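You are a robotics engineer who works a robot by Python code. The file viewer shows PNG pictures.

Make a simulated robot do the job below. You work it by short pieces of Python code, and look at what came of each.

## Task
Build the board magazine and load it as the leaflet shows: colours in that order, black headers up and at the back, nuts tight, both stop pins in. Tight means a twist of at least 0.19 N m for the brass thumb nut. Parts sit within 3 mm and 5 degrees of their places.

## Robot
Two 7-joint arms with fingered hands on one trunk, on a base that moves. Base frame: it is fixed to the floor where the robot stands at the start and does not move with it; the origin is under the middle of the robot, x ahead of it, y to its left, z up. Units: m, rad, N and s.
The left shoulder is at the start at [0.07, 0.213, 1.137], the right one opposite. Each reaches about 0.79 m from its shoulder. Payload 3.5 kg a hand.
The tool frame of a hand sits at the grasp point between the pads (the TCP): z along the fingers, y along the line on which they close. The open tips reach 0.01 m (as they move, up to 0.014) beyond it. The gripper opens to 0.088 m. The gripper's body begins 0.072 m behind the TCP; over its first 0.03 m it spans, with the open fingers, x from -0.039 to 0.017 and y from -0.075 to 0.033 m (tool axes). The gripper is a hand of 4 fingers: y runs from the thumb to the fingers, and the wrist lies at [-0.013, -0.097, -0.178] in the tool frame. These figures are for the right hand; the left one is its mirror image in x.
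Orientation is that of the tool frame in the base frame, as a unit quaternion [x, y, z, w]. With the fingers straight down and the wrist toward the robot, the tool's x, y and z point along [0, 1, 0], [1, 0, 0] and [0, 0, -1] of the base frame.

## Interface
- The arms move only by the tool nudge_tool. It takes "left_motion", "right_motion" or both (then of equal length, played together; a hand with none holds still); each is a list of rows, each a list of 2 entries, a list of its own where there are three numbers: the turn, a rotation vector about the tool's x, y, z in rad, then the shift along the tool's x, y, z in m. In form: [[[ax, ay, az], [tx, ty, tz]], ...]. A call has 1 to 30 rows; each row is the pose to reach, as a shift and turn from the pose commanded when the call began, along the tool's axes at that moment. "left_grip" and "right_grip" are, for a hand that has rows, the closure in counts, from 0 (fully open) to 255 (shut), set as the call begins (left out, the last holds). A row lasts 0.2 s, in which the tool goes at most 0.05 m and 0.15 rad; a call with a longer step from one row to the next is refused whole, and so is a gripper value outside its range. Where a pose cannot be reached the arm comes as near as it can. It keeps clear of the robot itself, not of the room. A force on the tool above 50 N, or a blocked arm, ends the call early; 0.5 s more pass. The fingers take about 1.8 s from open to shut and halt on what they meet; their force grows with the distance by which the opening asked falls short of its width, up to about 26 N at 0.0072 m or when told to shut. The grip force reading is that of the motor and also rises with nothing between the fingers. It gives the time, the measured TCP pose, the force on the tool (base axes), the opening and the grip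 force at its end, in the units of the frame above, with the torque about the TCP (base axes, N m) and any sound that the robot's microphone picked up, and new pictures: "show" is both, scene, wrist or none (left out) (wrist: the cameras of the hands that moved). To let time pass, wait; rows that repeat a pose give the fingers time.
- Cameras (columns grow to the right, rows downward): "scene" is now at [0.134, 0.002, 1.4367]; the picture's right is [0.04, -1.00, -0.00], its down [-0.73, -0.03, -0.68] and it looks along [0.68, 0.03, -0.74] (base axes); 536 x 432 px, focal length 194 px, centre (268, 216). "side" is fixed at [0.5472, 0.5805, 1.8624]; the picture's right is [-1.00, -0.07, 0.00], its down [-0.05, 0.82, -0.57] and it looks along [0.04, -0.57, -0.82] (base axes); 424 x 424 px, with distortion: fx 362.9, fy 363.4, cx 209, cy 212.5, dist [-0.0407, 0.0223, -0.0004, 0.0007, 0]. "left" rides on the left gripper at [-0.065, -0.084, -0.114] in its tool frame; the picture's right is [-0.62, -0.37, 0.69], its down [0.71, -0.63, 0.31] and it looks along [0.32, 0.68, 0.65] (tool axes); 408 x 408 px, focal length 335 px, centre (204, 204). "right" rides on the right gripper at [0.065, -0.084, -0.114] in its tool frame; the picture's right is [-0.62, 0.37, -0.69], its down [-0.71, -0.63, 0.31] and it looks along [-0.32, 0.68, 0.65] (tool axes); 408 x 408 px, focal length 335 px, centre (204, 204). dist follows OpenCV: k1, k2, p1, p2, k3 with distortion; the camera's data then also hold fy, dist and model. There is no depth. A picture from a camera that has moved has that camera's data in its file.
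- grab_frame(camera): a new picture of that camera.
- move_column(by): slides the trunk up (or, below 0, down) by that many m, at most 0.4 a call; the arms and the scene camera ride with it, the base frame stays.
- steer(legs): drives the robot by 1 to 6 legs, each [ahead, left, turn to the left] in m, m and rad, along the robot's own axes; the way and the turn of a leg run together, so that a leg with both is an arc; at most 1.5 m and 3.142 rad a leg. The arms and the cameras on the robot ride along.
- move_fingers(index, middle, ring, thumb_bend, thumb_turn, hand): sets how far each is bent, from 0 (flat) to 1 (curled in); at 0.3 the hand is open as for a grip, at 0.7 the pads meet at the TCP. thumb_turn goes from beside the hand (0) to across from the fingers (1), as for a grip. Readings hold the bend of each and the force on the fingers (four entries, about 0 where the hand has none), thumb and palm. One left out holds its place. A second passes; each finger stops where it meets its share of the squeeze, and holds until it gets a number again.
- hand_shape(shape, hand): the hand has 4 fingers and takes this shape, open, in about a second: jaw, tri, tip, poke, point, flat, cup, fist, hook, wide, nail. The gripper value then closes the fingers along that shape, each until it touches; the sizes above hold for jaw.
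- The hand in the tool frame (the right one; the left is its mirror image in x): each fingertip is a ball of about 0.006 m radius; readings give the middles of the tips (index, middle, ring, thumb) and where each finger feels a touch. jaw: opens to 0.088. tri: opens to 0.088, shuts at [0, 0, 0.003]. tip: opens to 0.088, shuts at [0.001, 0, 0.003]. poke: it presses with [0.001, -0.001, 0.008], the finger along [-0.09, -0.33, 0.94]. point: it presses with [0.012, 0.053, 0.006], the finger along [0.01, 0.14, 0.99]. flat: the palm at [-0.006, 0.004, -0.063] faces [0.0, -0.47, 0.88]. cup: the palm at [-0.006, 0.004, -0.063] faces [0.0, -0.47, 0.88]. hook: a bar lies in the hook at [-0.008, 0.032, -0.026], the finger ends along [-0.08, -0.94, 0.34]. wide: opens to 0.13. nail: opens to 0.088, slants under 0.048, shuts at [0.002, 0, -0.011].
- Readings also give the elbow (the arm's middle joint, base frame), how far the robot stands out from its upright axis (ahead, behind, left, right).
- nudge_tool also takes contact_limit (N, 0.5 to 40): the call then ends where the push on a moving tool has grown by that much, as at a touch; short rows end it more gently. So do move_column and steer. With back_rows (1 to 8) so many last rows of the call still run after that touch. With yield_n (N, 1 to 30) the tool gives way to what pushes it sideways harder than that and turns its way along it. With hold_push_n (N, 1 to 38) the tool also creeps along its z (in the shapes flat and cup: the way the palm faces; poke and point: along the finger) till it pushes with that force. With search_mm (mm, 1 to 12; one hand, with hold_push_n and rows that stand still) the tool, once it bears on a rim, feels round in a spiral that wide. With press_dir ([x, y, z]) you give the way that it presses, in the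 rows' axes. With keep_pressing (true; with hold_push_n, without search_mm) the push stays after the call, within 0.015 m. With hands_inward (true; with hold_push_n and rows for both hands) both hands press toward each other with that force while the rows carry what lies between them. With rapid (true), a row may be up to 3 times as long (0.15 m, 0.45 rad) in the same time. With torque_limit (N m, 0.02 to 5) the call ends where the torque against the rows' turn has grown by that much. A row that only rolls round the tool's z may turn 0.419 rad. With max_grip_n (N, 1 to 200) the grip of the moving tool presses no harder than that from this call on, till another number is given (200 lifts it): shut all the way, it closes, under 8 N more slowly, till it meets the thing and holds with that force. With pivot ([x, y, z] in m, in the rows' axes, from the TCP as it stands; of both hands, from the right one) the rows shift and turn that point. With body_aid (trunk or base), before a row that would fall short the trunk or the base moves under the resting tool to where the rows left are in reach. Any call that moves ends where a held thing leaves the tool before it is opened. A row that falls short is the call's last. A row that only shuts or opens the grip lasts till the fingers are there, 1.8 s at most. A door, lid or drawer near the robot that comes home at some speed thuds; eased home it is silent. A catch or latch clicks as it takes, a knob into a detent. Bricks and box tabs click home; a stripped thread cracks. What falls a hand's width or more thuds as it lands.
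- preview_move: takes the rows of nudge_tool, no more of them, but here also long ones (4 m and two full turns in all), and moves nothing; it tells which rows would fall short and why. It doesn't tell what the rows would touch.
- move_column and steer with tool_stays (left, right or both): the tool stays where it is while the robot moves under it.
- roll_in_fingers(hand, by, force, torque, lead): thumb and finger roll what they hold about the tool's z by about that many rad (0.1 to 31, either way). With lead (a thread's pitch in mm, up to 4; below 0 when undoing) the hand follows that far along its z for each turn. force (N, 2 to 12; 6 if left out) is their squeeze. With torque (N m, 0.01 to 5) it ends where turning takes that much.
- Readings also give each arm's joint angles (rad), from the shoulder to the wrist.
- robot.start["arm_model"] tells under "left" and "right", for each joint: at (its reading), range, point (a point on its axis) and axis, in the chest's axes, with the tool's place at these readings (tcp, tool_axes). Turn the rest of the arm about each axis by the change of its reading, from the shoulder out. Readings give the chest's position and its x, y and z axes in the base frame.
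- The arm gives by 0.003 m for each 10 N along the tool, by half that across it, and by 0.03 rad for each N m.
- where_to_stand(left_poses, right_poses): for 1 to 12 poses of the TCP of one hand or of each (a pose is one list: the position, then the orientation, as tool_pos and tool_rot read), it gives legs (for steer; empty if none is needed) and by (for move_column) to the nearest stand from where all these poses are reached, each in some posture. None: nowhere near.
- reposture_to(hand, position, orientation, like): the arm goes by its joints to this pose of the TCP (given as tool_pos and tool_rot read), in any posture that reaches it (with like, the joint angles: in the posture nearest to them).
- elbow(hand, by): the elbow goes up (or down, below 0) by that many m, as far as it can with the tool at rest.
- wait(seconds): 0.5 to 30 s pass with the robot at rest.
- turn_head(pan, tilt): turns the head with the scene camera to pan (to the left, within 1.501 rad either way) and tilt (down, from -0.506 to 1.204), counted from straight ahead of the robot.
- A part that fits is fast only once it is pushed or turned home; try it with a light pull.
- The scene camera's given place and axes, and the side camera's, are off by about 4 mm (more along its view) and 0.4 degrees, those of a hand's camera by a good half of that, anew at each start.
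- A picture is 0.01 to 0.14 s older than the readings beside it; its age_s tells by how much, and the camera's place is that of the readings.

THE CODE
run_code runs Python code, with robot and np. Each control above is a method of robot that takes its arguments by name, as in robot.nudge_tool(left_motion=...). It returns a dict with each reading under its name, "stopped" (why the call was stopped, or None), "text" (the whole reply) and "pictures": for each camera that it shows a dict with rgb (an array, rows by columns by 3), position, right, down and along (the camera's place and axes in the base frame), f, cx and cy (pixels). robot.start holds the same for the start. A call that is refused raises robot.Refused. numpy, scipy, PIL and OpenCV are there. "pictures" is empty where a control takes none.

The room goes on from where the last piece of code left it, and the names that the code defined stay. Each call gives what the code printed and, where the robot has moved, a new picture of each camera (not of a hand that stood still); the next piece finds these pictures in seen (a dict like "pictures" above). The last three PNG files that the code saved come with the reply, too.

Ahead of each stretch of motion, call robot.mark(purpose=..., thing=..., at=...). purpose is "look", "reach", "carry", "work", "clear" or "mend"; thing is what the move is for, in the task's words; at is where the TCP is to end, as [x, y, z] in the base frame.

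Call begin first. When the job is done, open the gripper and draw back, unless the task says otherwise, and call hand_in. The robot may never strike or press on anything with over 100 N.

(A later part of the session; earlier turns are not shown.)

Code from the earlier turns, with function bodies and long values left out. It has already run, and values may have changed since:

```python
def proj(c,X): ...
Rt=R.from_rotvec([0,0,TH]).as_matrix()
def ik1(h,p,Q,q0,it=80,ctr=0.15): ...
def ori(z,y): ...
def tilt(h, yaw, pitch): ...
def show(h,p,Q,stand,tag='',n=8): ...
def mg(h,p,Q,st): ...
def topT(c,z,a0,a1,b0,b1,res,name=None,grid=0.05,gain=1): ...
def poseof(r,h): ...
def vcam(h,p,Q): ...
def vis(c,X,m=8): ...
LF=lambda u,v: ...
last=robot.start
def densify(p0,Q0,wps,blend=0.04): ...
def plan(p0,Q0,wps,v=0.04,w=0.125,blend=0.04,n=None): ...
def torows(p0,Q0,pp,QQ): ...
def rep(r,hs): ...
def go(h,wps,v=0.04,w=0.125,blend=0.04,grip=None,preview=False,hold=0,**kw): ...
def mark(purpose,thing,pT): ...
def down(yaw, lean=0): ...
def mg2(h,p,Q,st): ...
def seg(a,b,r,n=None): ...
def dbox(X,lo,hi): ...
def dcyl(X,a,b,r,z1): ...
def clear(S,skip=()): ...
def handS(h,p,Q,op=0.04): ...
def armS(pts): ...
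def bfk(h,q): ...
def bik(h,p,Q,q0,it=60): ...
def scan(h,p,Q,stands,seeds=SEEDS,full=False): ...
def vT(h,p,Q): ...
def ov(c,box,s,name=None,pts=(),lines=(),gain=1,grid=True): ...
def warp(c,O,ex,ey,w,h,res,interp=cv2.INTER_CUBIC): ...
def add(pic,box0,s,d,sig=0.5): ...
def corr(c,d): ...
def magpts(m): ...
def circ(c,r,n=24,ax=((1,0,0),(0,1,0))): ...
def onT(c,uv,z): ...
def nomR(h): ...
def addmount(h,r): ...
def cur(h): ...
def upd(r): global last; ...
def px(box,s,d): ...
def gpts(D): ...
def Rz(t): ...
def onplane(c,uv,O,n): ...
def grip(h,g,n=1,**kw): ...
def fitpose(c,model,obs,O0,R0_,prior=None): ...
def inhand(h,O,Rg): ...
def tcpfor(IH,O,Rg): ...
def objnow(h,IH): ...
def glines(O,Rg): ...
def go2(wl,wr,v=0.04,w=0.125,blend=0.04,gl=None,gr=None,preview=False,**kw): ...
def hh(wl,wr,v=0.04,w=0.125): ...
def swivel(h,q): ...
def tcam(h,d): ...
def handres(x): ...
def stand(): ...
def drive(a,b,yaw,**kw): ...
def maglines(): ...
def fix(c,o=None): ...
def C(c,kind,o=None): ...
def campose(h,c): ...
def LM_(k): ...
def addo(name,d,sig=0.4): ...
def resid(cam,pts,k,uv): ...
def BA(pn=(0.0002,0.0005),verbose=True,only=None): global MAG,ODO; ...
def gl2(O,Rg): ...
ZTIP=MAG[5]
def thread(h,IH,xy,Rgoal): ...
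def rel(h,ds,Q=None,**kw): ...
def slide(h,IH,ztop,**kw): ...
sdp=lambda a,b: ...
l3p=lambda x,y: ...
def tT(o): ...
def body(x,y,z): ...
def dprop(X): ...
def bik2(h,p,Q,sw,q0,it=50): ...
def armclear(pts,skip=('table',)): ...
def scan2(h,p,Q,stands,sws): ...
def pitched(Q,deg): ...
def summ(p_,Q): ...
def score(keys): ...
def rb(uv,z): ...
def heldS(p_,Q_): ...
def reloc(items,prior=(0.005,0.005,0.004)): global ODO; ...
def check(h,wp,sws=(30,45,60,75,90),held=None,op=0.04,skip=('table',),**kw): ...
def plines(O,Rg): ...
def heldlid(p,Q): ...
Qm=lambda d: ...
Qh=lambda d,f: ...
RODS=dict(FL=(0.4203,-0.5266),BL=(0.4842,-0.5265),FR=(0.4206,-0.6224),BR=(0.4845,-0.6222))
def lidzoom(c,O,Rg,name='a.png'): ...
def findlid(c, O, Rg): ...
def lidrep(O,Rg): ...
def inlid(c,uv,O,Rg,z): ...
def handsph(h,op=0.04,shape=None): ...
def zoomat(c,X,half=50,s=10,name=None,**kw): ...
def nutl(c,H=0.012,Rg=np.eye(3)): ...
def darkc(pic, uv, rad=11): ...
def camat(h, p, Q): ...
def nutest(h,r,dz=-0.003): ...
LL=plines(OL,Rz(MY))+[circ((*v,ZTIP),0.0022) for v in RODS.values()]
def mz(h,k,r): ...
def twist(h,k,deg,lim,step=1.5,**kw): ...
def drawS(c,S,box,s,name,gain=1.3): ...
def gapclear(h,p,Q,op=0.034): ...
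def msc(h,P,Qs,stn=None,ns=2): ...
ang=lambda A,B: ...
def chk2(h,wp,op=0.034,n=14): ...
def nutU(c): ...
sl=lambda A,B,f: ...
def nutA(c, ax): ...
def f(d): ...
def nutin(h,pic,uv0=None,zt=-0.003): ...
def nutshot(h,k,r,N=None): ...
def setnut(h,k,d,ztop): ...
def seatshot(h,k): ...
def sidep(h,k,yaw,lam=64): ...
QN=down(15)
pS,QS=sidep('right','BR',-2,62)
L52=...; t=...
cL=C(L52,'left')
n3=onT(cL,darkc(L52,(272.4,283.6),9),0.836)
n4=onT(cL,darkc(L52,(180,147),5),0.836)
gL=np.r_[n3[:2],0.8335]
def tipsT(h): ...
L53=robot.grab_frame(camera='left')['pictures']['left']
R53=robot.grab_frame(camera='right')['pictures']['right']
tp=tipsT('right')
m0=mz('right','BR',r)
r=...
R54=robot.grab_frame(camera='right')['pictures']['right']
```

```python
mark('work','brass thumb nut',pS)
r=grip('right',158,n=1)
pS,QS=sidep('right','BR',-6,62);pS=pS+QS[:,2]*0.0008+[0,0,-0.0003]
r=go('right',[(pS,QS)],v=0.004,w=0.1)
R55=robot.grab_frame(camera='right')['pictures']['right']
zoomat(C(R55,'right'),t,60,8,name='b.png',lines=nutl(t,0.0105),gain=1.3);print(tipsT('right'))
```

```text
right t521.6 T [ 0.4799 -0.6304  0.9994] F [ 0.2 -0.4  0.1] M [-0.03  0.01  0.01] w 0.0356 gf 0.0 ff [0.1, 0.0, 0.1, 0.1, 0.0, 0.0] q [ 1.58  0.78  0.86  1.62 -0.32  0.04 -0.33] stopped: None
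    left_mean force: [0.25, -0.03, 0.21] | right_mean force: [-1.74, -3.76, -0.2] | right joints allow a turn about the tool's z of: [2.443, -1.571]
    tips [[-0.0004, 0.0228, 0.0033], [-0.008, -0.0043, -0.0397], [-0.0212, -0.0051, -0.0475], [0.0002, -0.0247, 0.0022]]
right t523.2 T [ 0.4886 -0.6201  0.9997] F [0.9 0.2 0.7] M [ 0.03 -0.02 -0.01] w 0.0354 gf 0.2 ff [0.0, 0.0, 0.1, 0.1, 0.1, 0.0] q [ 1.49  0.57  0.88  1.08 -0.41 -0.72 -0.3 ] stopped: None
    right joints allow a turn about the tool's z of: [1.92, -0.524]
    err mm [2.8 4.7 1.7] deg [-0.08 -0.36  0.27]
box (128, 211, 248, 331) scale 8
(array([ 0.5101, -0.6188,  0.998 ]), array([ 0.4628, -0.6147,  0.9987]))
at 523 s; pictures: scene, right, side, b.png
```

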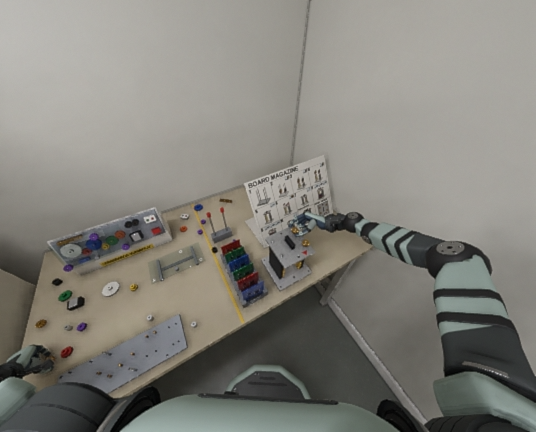

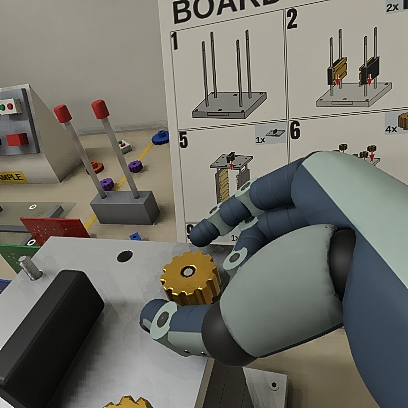

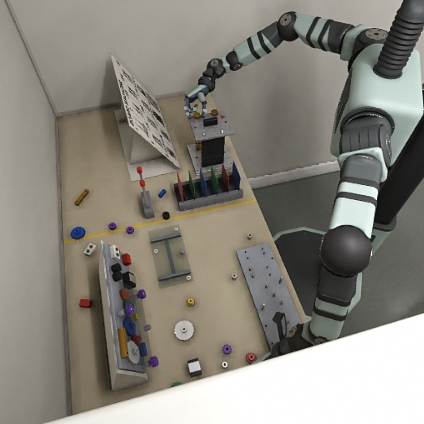

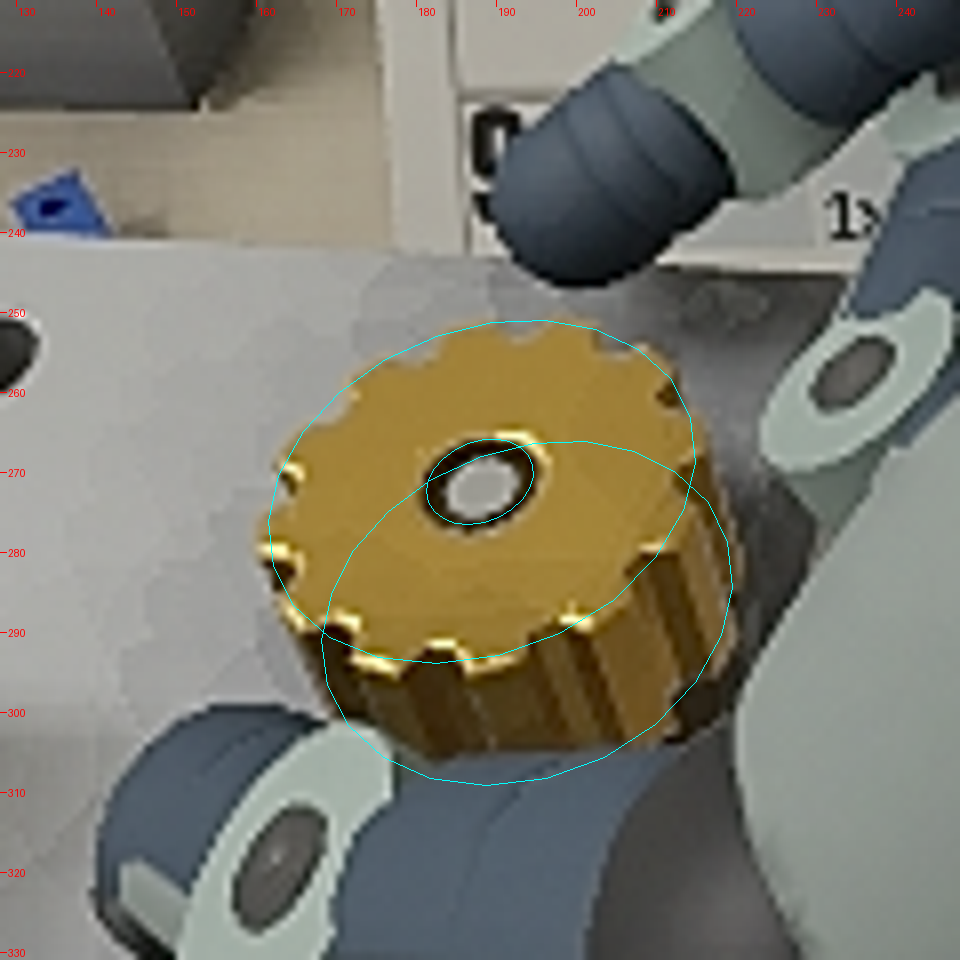

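```python
def centre_side(h,k,deep=0.0006):
    a,b=tipsT(h);m=(a+b)/2;Q=cur(h)[1];zh=Q[:,2]*[1,1,0];zh/=np.linalg.norm(zh)
    d=np.array([*RODS[k],0.9972])+zh*deep-m;print('tips mid',m,'corr',np.round(d*1000,1));return d
d=centre_side('right','BR')
r=rel('right',[d*0.5,d*0.9]);d=centre_side('right','BR')
r=rel('right',[d*0.6]*7,right_grip=255)
m0=mz('right','BR',r);print('Mz',m0,r['right_fingertips'])
R56=robot.grab_frame(camera='right')['pictures']['right']
zoomat(C(R56,'right'),t,60,8,name='b.png',gain=1.3)
```

```text
tips mid [ 0.4864 -0.6168  0.9984] corr [-1.9 -4.9 -1.2]
right t523.9 T [ 0.4874 -0.6244  0.9993] F [-0.2 -0.6  0.5] M [0.   0.04 0.03] w 0.0354 gf 0.0 ff [0.0, 0.0, 0.0, 0.1, 0.1, 0.0] q [ 1.48  0.57  0.89  1.06 -0.41 -0.73 -0.3 ] stopped: None
    right joints allow a turn about the tool's z of: [1.92, -0.524]
tips mid [ 0.4862 -0.621   0.9958] corr [-1.6 -0.6  1.4]
right t526.3 T [ 0.4863 -0.6252  0.9998] F [2.2 0.6 0.5] M [-0.02  0.01  0.02] w 0.0169 gf 25.8 ff [25.3, 0.0, 0.1, 0.0, 23.2, 0.1] q [ 1.48  0.58  0.89  1.07 -0.41 -0.74 -0.3 ] stopped: None
    left_mean force: [0.09, 0.1, -0.02] | right_mean force: [0.66, 0.58, -0.02] | right_touch: [[-0.0001, 0.01, 0.0027], -, -, [0.0003, -0.0142, 0.0024]] | right joints allow a turn about the tool's z of: [1.92, -0.524]
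Mz 0.026 [[-0.0001, 0.012, 0.0027], [-0.0071, -0.0036, -0.0477], [-0.0199, -0.0055, -0.0532], [0.0002, -0.0175, 0.0018]]
box (118, 211, 238, 331) scale 8
at 526 s; pictures: scene, right, side, b.png
```

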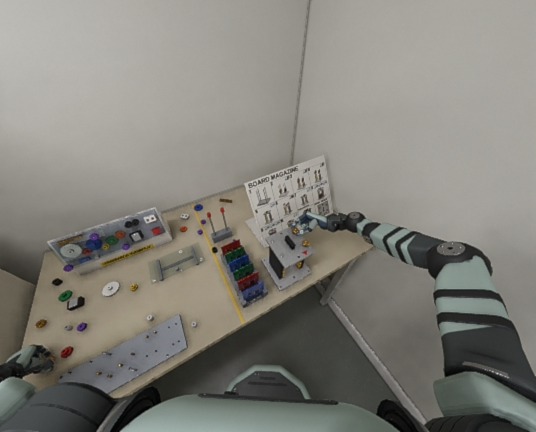

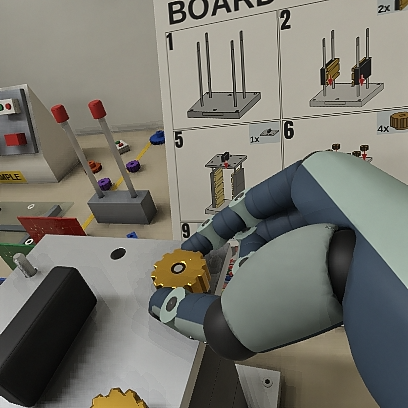

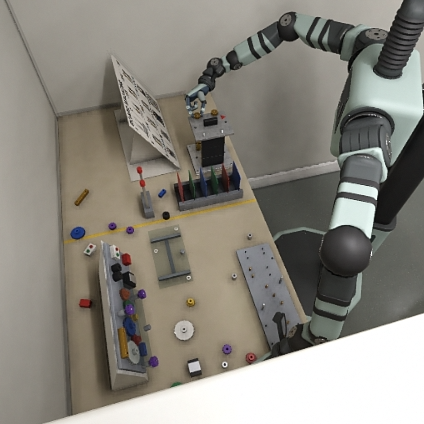

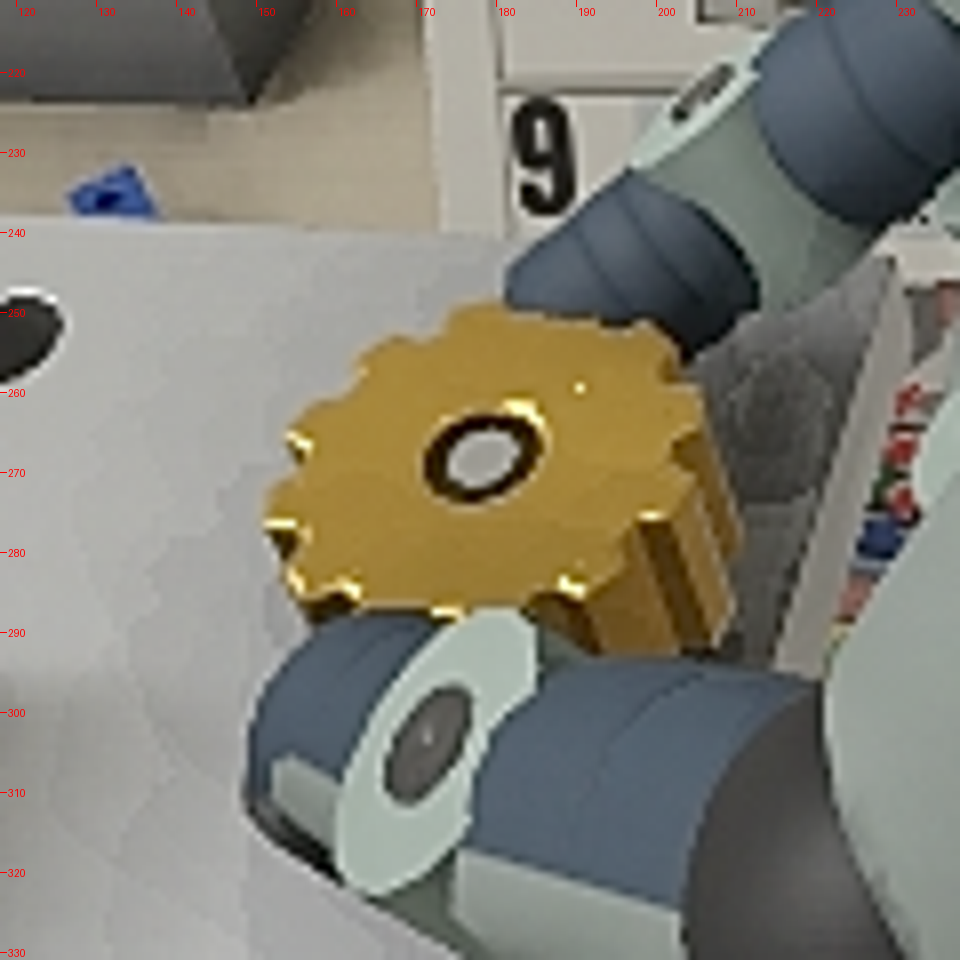

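```python
def tighten(h,k,first=9,maxn=6,goal=0.27):
    r=twist(h,k,first,0.2,step=1.5);ms=[mz(h,k,r)]
    for i in range(maxn):
        if ms[-1]>goal or 'left the tool' in str(r['stopped']) or (len(ms)>1 and ms[-1]<max(ms)-0.07): break
        r=twist(h,k,3,0.2);ms.append(mz(h,k,r))
    print('torques',ms);return r
r=tighten('right','BR')
R57=robot.grab_frame(camera='right')['pictures']['right']
zoomat(C(R57,'right'),t,60,8,name='b.png',gain=1.3)
```

```text
right t528.1 T [ 0.4841 -0.625   0.9993] F [2.4 1.9 1.5] M [0.02 0.07 0.23] w 0.0163 gf 26.2 ff [27.1, 0.0, 0.0, 0.0, 25.5, 0.0] q [ 1.54  0.65  0.85  1.26 -0.39 -0.5  -0.31] stopped: None
    right_touch: [[-0.0001, 0.0121, 0.0027], -, -, [-0.0003, -0.0131, 0.002]] | right joints allow a turn about the tool's z of: [1.92, -0.873]
turned [-0.   0.2 -8.2] Mz 0.238 [[0.0018, 0.0138, 0.0038], [-0.007, -0.0023, -0.05], [-0.0208, -0.0044, -0.0558], [-0.002, -0.0161, 0.0018]]
right t528.8 T [ 0.4837 -0.6251  0.9989] F [1.6 1.5 1.9] M [0.03 0.06 0.24] w 0.0162 gf 25.7 ff [28.2, 0.0, 0.0, 0.0, 26.1, 0.0] q [ 1.55  0.67  0.84  1.33 -0.38 -0.42 -0.32] stopped: None
    right_touch: [[0.0004, 0.0121, 0.0031], -, -, [-0.0001, -0.0136, 0.0014]] | right joints allow a turn about the tool's z of: [2.094, -0.873]
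turned [ 0.  -0.3 -3.3] Mz 0.244 [[0.0002, 0.0139, 0.0036], [-0.007, -0.0023, -0.05], [-0.0208, -0.0044, -0.0558], [-0.0001, -0.0163, 0.0023]]
right t529.6 T [ 0.4836 -0.625   0.9991] F [2.  2.2 1.3] M [-0.03  0.06  0.27] w 0.0162 gf 26.0 ff [28.2, 0.1, 0.1, 0.0, 26.7, 0.1] q [ 1.57  0.69  0.84  1.38 -0.37 -0.34 -0.32] stopped: None
    right_touch: [[-0.0006, 0.012, 0.003], -, -, [-0.0003, -0.0131, 0.0014]] | right joints allow a turn about the tool's z of: [2.094, -0.873]
turned [ 0.1  0.3 -2.7] Mz 0.274 [[0.0002, 0.0139, 0.0036], [-0.007, -0.0023, -0.05], [-0.0208, -0.0044, -0.0558], [-0.0006, -0.0154, 0.0019]]
torques [0.238, 0.244, 0.274]
box (118, 205, 238, 325) scale 8
at 530 s; pictures: scene, right, side, b.png
```

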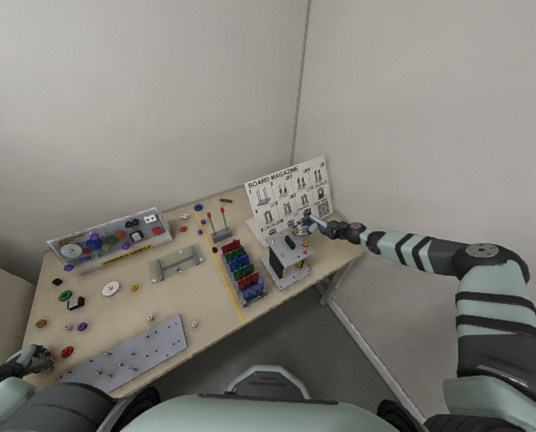

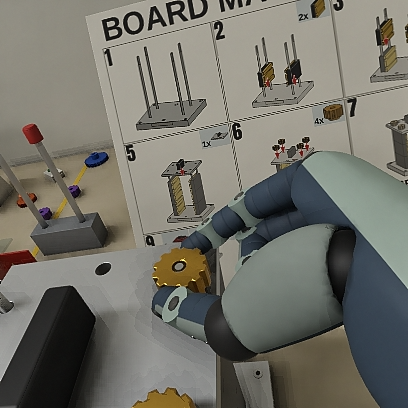

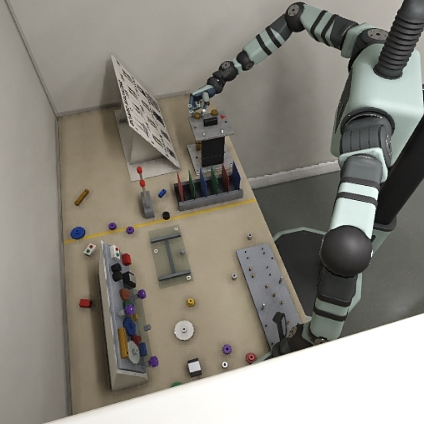

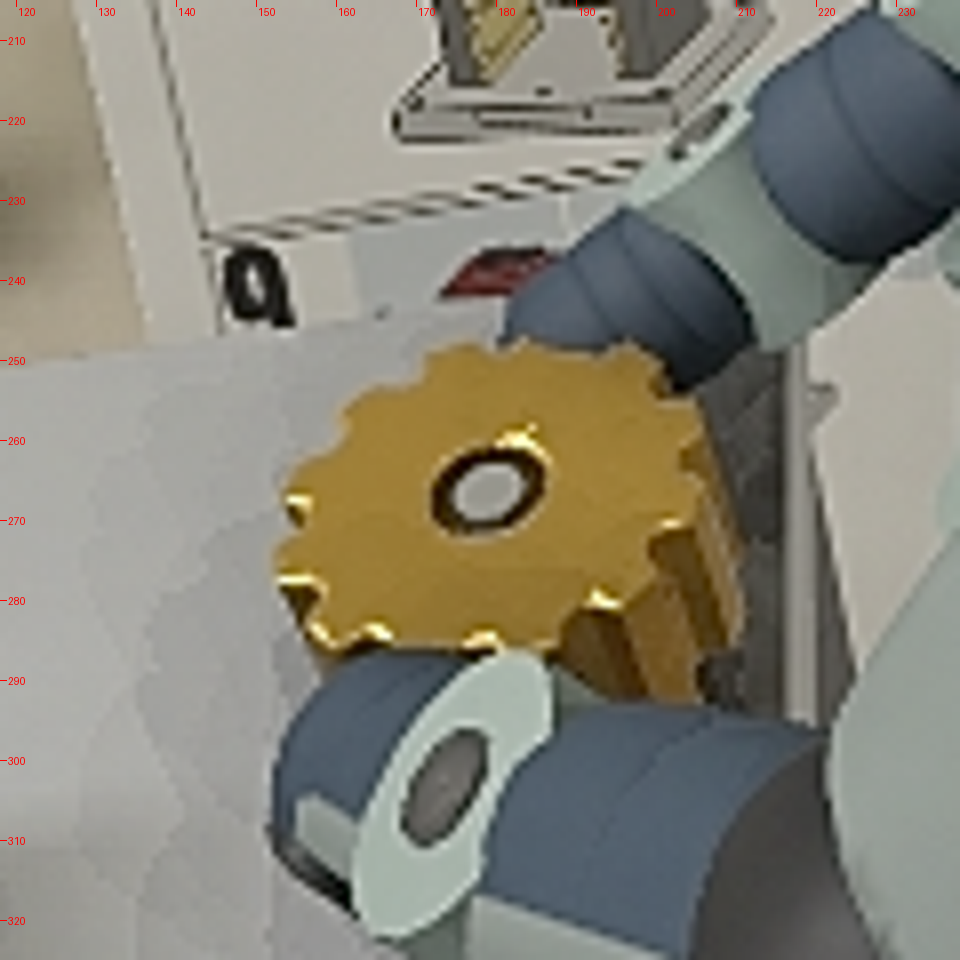

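```python
mark('clear','brass thumb nut',cur('right')[0])
r=grip('right',155,n=1)
def closenut(h):
    pic=robot.grab_frame(camera=h)['pictures'][h];p,Q=campose(h,pic)
    uv=darkc(pic,(216.5,264.5) if h=='left' else (188,270.5));n=onT(C(pic,h),uv,0.836);d=np.r_[n[:2],0.8335]-p;print(uv,'corr',np.round(d*1000,1))
    mark('reach','brass thumb nut',p+d)
    r=rel(h,[d*0.75]*8,**{h+'_grip':255},max_grip_n=7);print(r[h+'_fingertips'])
    pic=robot.grab_frame(camera=h)['pictures'][h];nutin(h,pic);zoomat(C(pic,h),n,60,8,name='a.png',gain=1.4);return r
r=closenut('left')
```

```text
right t531.2 T [ 0.4838 -0.6271  0.9996] F [0.4 0.2 0.5] M [-0.01  0.   -0.01] w 0.0344 gf 0.1 ff [0.1, 0.0, 0.1, 0.0, 0.0, 0.0] q [ 1.57  0.7   0.84  1.39 -0.37 -0.33 -0.32] stopped: None
    left_mean force: [0.0, 0.0, 0.03] | right_mean force: [0.18, 0.71, 0.83] | right joints allow a turn about the tool's z of: [2.094, -0.873]
    tips [[-0.0007, 0.0226, 0.0038], [-0.0073, -0.0028, -0.0399], [-0.0207, -0.0062, -0.0464], [-0.0001, -0.0243, 0.0018]]
[216.4364 265.7867] corr [-1.5 -0.3  0.6]
left t533.3 T [0.5304 0.2169 0.8318] F [ 0.3 -0.2  0. ] M [-0.03 -0.01  0.01] w 0.0198 gf 6.4 ff [6.0, 0.0, 0.1, 0.0, 5.9, 0.0] q [ 2.58  1.36 -1.15  1.54 -0.55  0.32 -0.66] stopped: None
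    left_mean force: [0.13, 0.08, 0.09] | left_touch: [[-0.0002, 0.0134, 0.0029], -, -, [0.0, -0.0116, 0.0029]] | right_mean force: [-0.02, 0.16, -0.19] | left joints allow a turn about the tool's z of: [1.571, -1.571]
[[-0.0001, 0.016, 0.0028], [0.0064, -0.0036, -0.047], [0.0209, -0.0054, -0.0523], [0.0008, -0.0154, 0.0028]]
hole px [215.5 261.5] in tool [-0.5  0.6 -3. ]
box (159, 203, 279, 323) scale 8
at 533 s; pictures: scene, right, left, side, a.png
```

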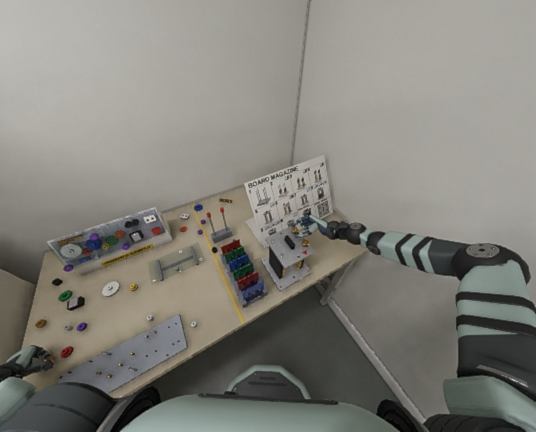

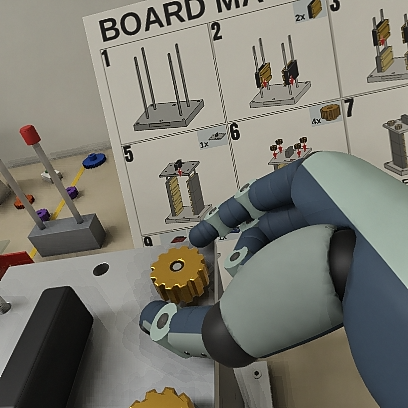

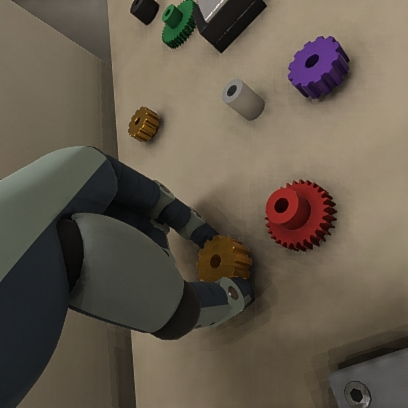

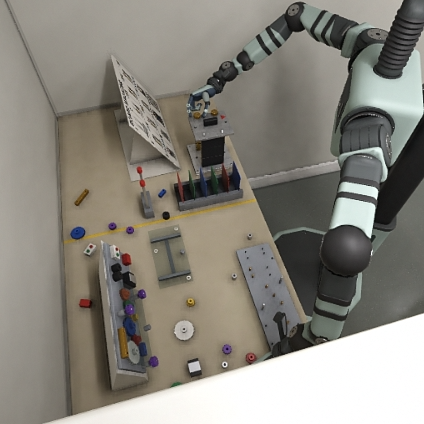

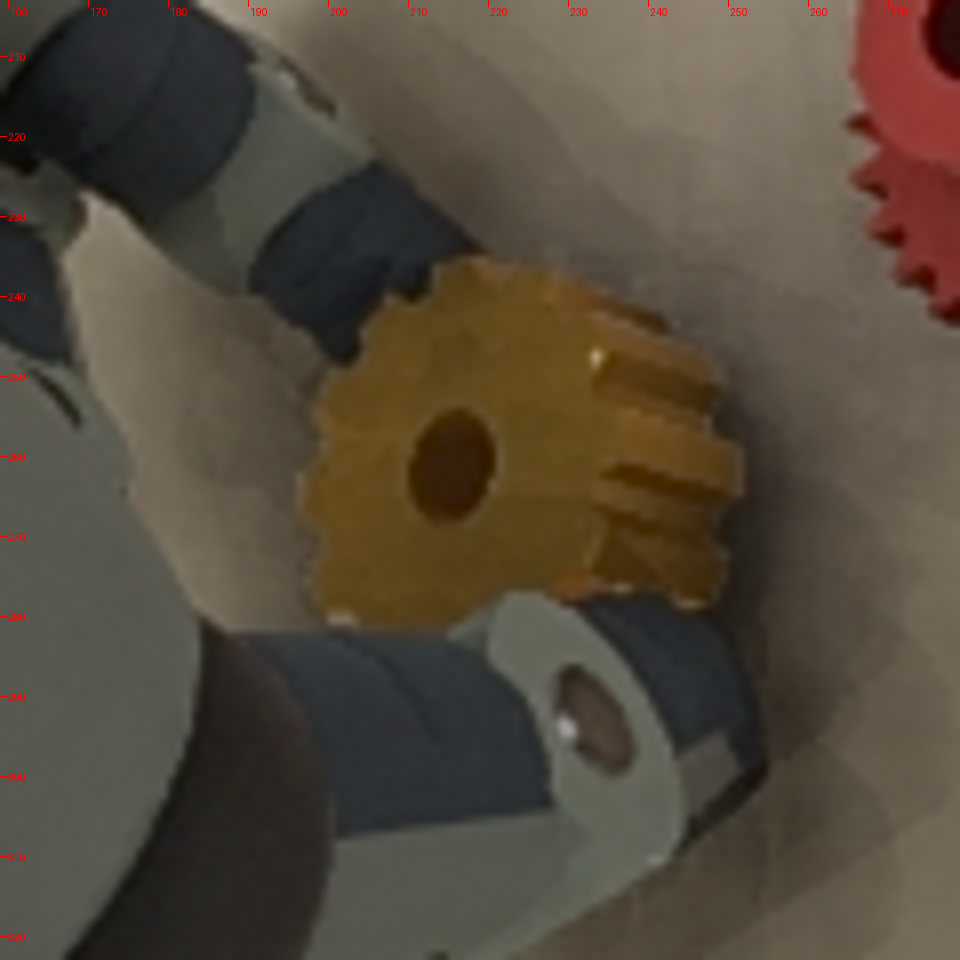

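```python
pL0,QL0=cur('left');pR0,QR0=cur('right')
NL=np.array([-0.0004,0.0005,-0.003]);QLr=down(-62)
hL=np.array([*RODS['BL'],ZTIP+0.0145+0.009])-QLr@NL
pRw=np.array([0.41,-0.675,1.06]);QRw=down(15,45)
cw=camat('right',pRw,QRw)
for k in RODS: print(k,proj(cw,np.array([*RODS[k],ZTIP])@Rt.T))
wl=[(pL0+[0,0,0.04],QL0),((0.57,0.11,0.95),down(0)),((0.60,-0.22,1.01),down(-40)),(hL+[0.02,0.06,0.03],QLr),(hL,QLr)]
wr=[(pR0+[-0.003,-0.015,0.03],QR0),((0.45,-0.665,1.055),sl(QR0,QRw,0.5)),(pRw,QRw)]
print(hh(wl,wr));chk2('left',wl,0.024,20);chk2('right',wr);go2(wl,wr,preview=True)
```

```text
FL [ 41.7525 203.1595]
BL [106.2115 164.4627]
FR [131.4981 268.3997]
BR [192.0387 214.0962]
[0.714 0.709 0.69  0.672 0.652 0.627 0.601 0.575 0.55  0.524 0.499 0.475 0.449 0.411 0.372 0.334 0.295 0.257 0.219 0.181 0.144 0.115 0.101]
left [(472, 21), (466, 53), (443, 78), (423, 103), (398, 120), (369, 129), (341, 137), (303, 145), (261, 153), (220, 161), (183, 162), (148, 146), (118, 131), (101, 128), (98, 131), (104, 113), (78, 77), (52, 42), (34, 19), (24, 10)]
right [(8, 2), (23, 12), (34, 25), (39, 29), (44, 32), (50, 37), (55, 42), (59, 47), (62, 51), (65, 54), (66, 57), (67, 56), (68, 56), (68, 57)]
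23 rows; every row is in reach
left fingertips at the last pose, as now bent (base frame): [[0.636, -0.355, 1.02], [0.627, -0.337, 1.07], [0.634, -0.324, 1.076], [0.613, -0.333, 1.02]]
right fingertips at the last pose, as now bent (base frame): [[0.624, -0.493, 1.057], [0.622, -0.537, 1.083], [0.628, -0.551, 1.078], [0.585, -0.52, 1.058]]
at 533 s; pictures: scene, side
```

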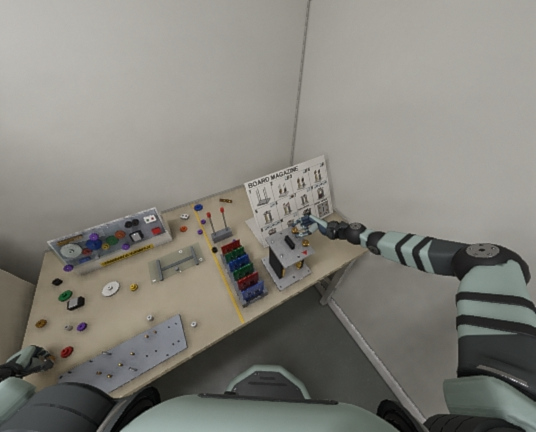

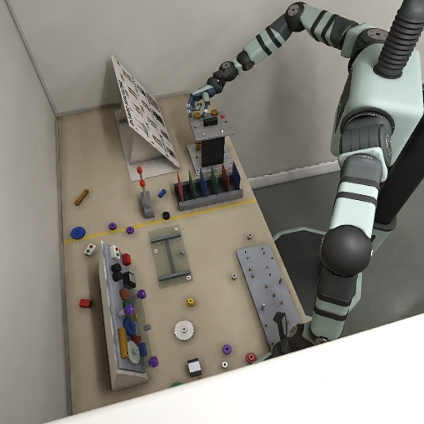

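```python
mark('carry','brass thumb nut',hL)
r=go2(wl,wr,v=0.035,blend=0.03)
L58,R58,n=nutshot('left','BL',r)
```

```text
left t539.6 T [ 0.4791 -0.5259  1.0225] F [ 0.7 -1.  -0.7] M [ 0.01 -0.01  0.01] w 0.0197 gf 7.2 ff [5.7, 0.0, 0.0, 0.1, 5.7, 0.0] q [ 2.34 -0.19  0.34  1.81  0.    0.13 -0.2 ] stopped: None
right t539.6 T [ 0.4102 -0.6755  1.0603] F [ 0.7  0.1 -0.1] M [-0.01  0.   -0.03] w 0.0343 gf 0.1 ff [0.0, 0.0, 0.0, 0.0, 0.1, 0.1] q [ 1.85  0.64  0.6   1.16 -0.35 -1.05 -0.56] stopped: None
    left_touch: [[-0.0001, 0.0133, 0.003], -, -, [-0.0005, -0.0116, 0.0028]] | left joints allow a turn about the tool's z of: [2.269, -0.349] | right joints allow a turn about the tool's z of: [2.443, -0.349]
     left err mm [-4.7  0.4  0.4] deg [ 0.08 -0.19 -0.09] elbow [ 0.3613 -0.2772  1.4418]
     right err mm [-0.6  0.7 -1.9] deg [ 0.16 -0.41 -0.08] elbow [ 0.1039 -0.7319  1.3076]
hole px [215.6 261.6] in tool [-0.5  0.6 -3. ]
nut top [ 0.4794 -0.5263  1.0272] touch est [ 0.4797 -0.5264  1.0272] rod (0.4842, -0.5265) [[-0.0001, 0.016, 0.0028], [0.0067, -0.0022, -0.0497], [0.0207, -0.004, -0.0553], [0.0008, -0.0154, 0.0028]]
box (60, 111, 150, 201) scale 11
at 540 s; pictures: scene, right, left, side, a.png, b.png
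```

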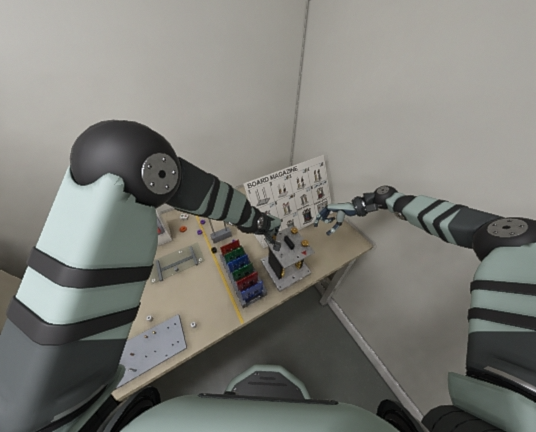

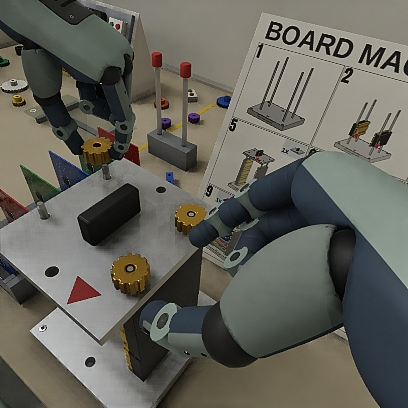

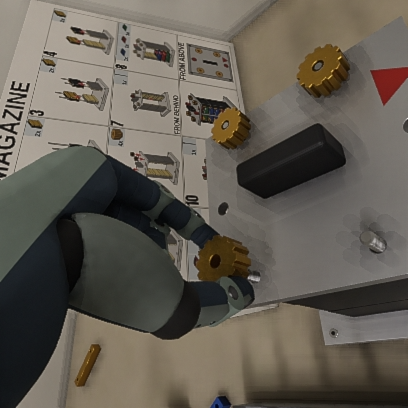

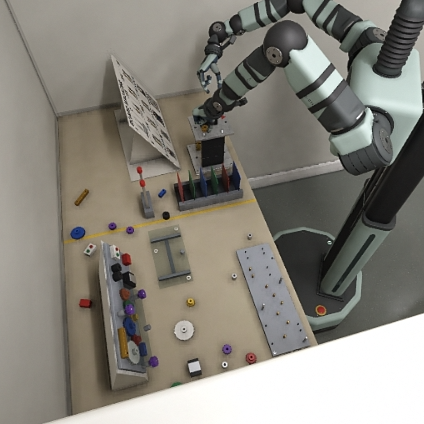

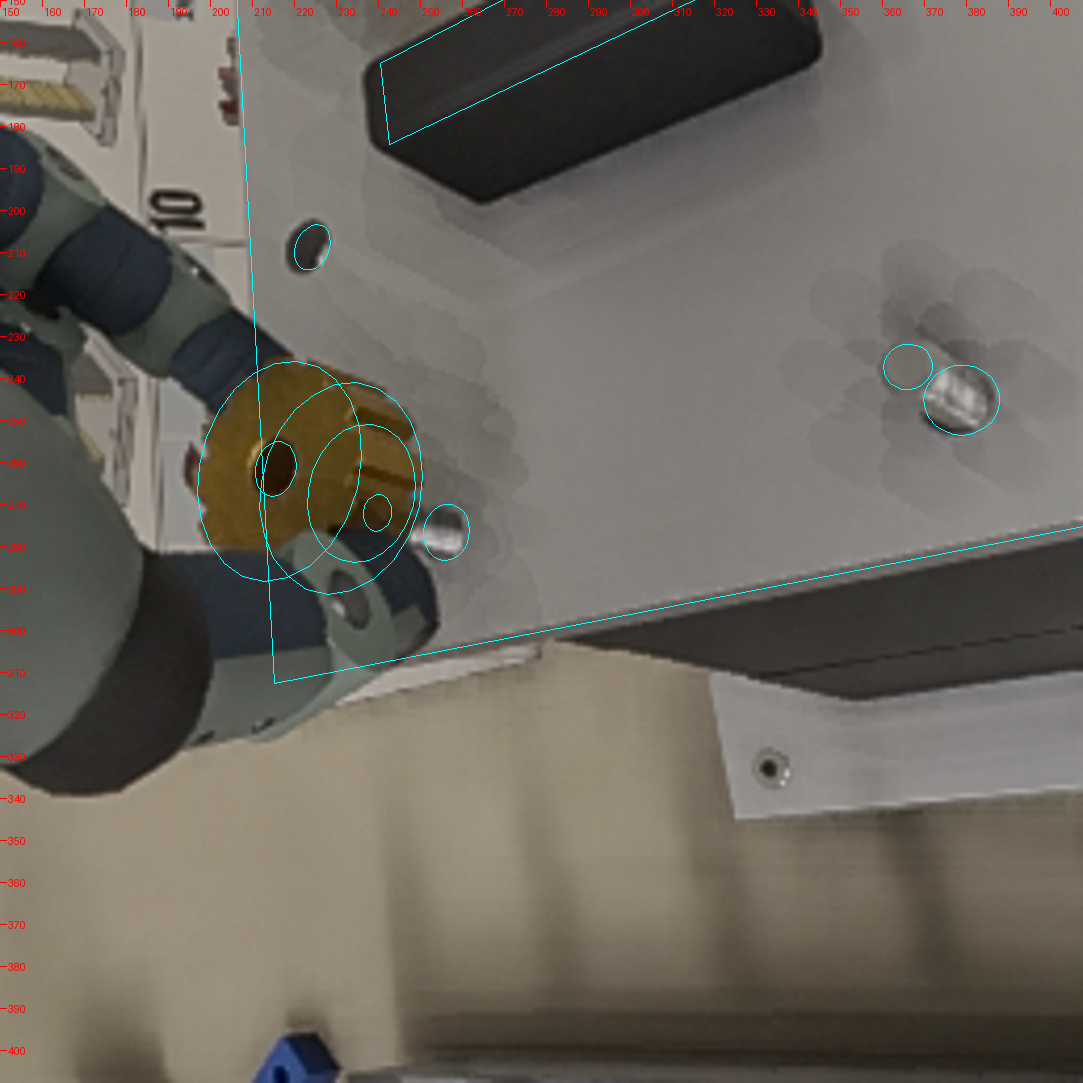

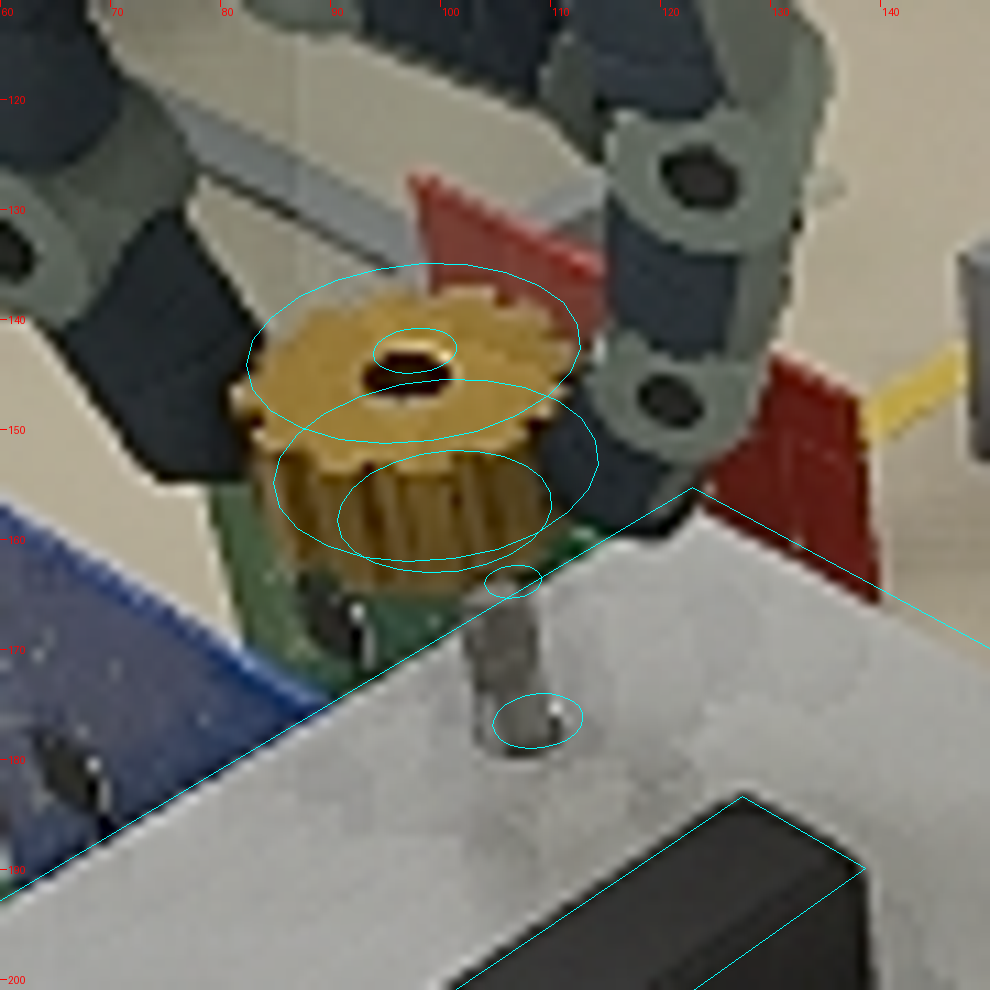

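```python
r=setnut('left','BL',(0.0049,-0.0002),n[2]-0.0008)
L59,R59,n=nutshot('left','BL',r)
```

```text
left t541.6 T [ 0.486  -0.5278  1.0151] F [0.2 1.1 0.7] M [ 0.02  0.   -0.01] w 0.0197 gf 6.7 ff [5.8, 0.0, 0.1, 0.0, 5.9, 0.0] q [ 2.31 -0.19  0.33  1.78 -0.    0.13 -0.22] stopped: stopped in row 7 (left hand): the force on the tool changed by as much as was asked; the commanded pose now lies on the row's line, as far along as the tool got
    left_touch: [[0.0002, 0.0135, 0.0024], -, -, [-0.0007, -0.0107, 0.0028]] | left joints allow a turn about the tool's z of: [2.094, -0.349] | stopped in row 7 (left hand): the force on the tool changed by as much as was asked; the commanded pose now lies on the row's line, as far along as the tool got
moved [ 0.0062 -0.0019 -0.0079]
hole px [214.6 261.5] in tool [-0.1  1.  -3. ]
nut top [ 0.4861 -0.5283  1.0193] touch est [ 0.4862 -0.5287  1.0193] rod (0.4842, -0.5265) [[-0.0001, 0.016, 0.0028], [0.0067, -0.0022, -0.0497], [0.0207, -0.004, -0.0553], [0.0008, -0.0154, 0.0028]]
box (60, 111, 150, 201) scale 11
at 542 s; pictures: scene, left, side, a.png, b.png
```

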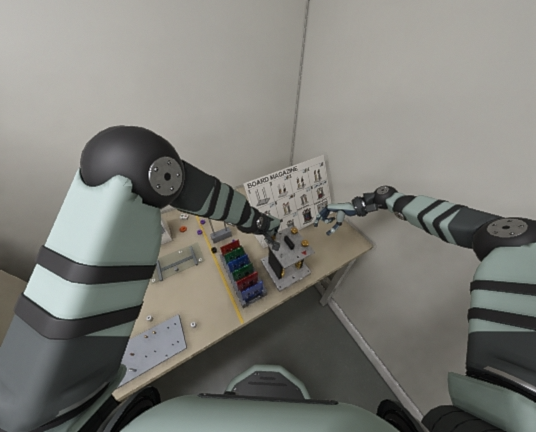

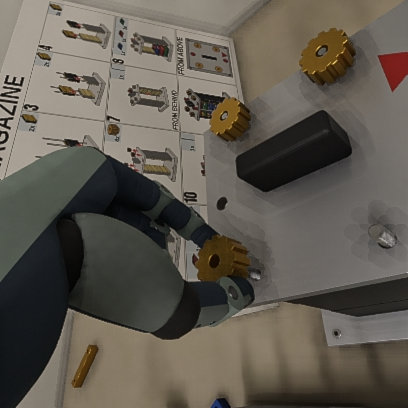

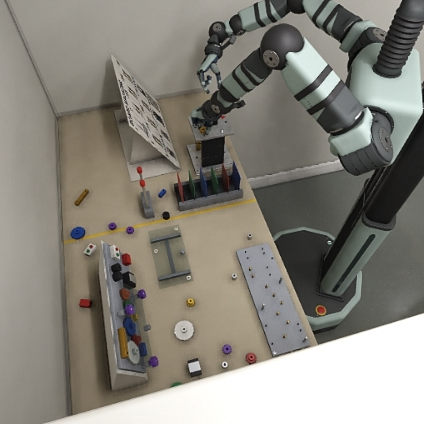

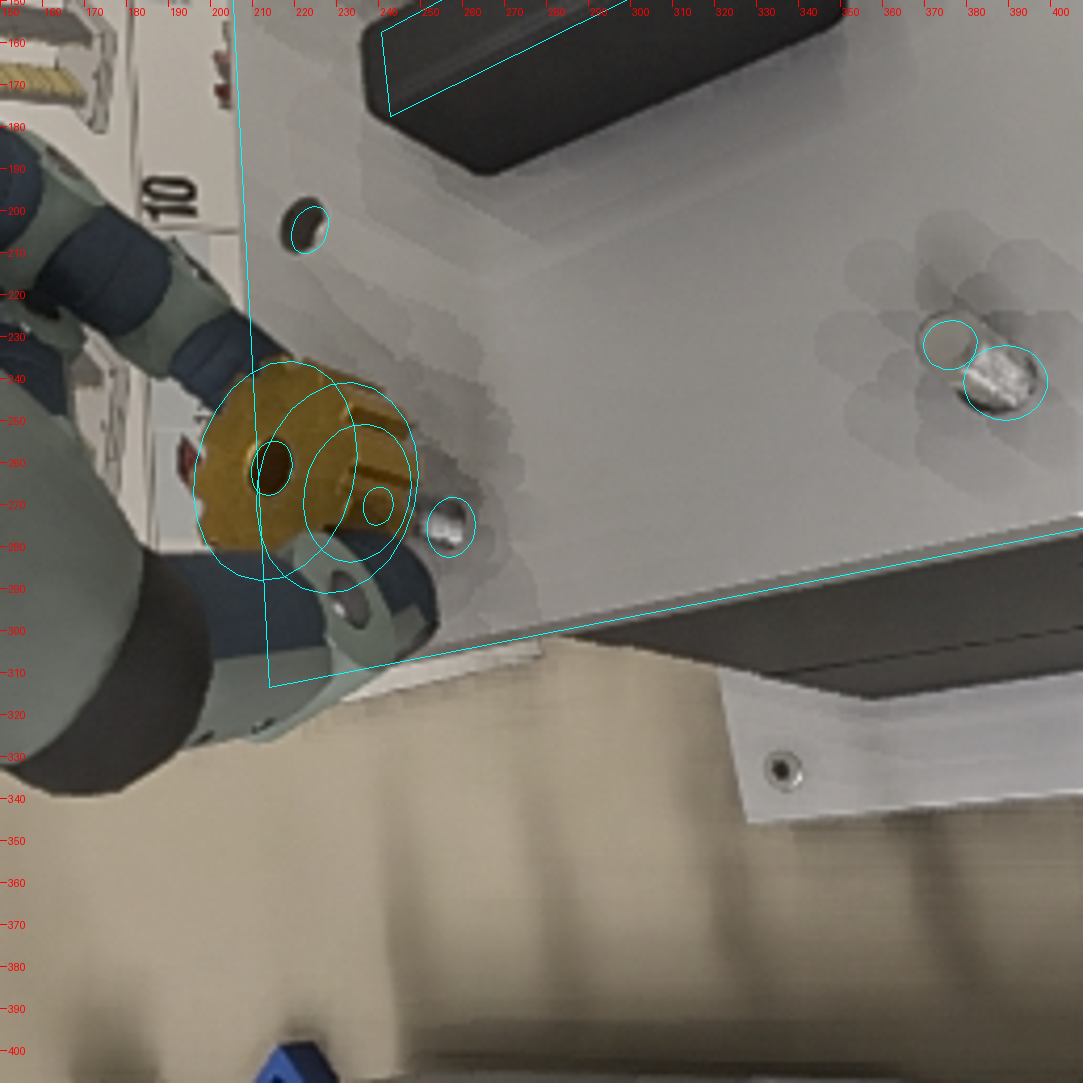

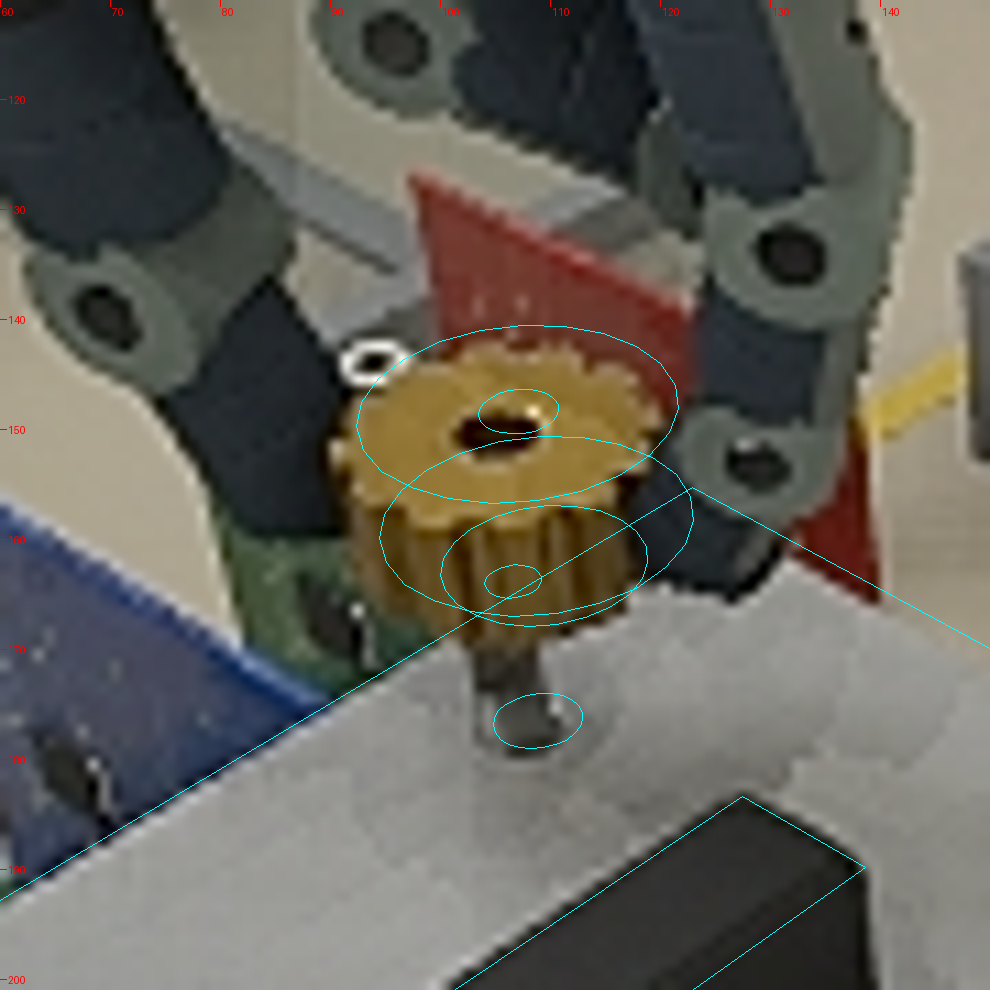

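```python
import inspect
print(cur('left')[0], cur('right')[0])
```

```text
[ 0.4857 -0.5274  1.0162] [ 0.4093 -0.6744  1.058 ]
at 542 s; pictures: none, as the robot has not moved
```

```python
r=setnut('left','BL',(-0.0014,0.0014),1.018)
A,B,n=nutshot('left','BL',r)
```

```text
left t543.6 T [ 0.4839 -0.5257  1.005 ] F [-0.8 -0.6 -1.6] M [-0.   -0.01  0.02] w 0.0195 gf 7.1 ff [5.8, 0.0, 0.0, 0.0, 5.8, 0.0] q [ 2.28 -0.19  0.33  1.79 -0.    0.15 -0.22] stopped: stopped in row 7 (left hand): the force on the tool changed by as much as was asked; the commanded pose now lies on the row's line, as far along as the tool got
    left_touch: [[0.0002, 0.0132, 0.0027], -, -, [0.0, -0.0113, 0.0031]] | left joints allow a turn about the tool's z of: [2.094, -0.349] | stopped in row 7 (left hand): the force on the tool changed by as much as was asked; the commanded pose now lies on the row's line, as far along as the tool got
moved [-0.0015  0.0029 -0.0095]
hole px [216.  261.9] in tool [-0.6  0.3 -3. ]
nut top [ 0.4838 -0.5251  1.0098] touch est [ 0.4847 -0.5253  1.0098] rod (0.4842, -0.5265) [[-0.0001, 0.016, 0.0028], [0.0067, -0.0022, -0.0497], [0.0207, -0.004, -0.0553], [0.0008, -0.0154, 0.0028]]
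box (60, 111, 150, 201) scale 11
at 544 s; pictures: scene, left, side, a.png, b.png
```

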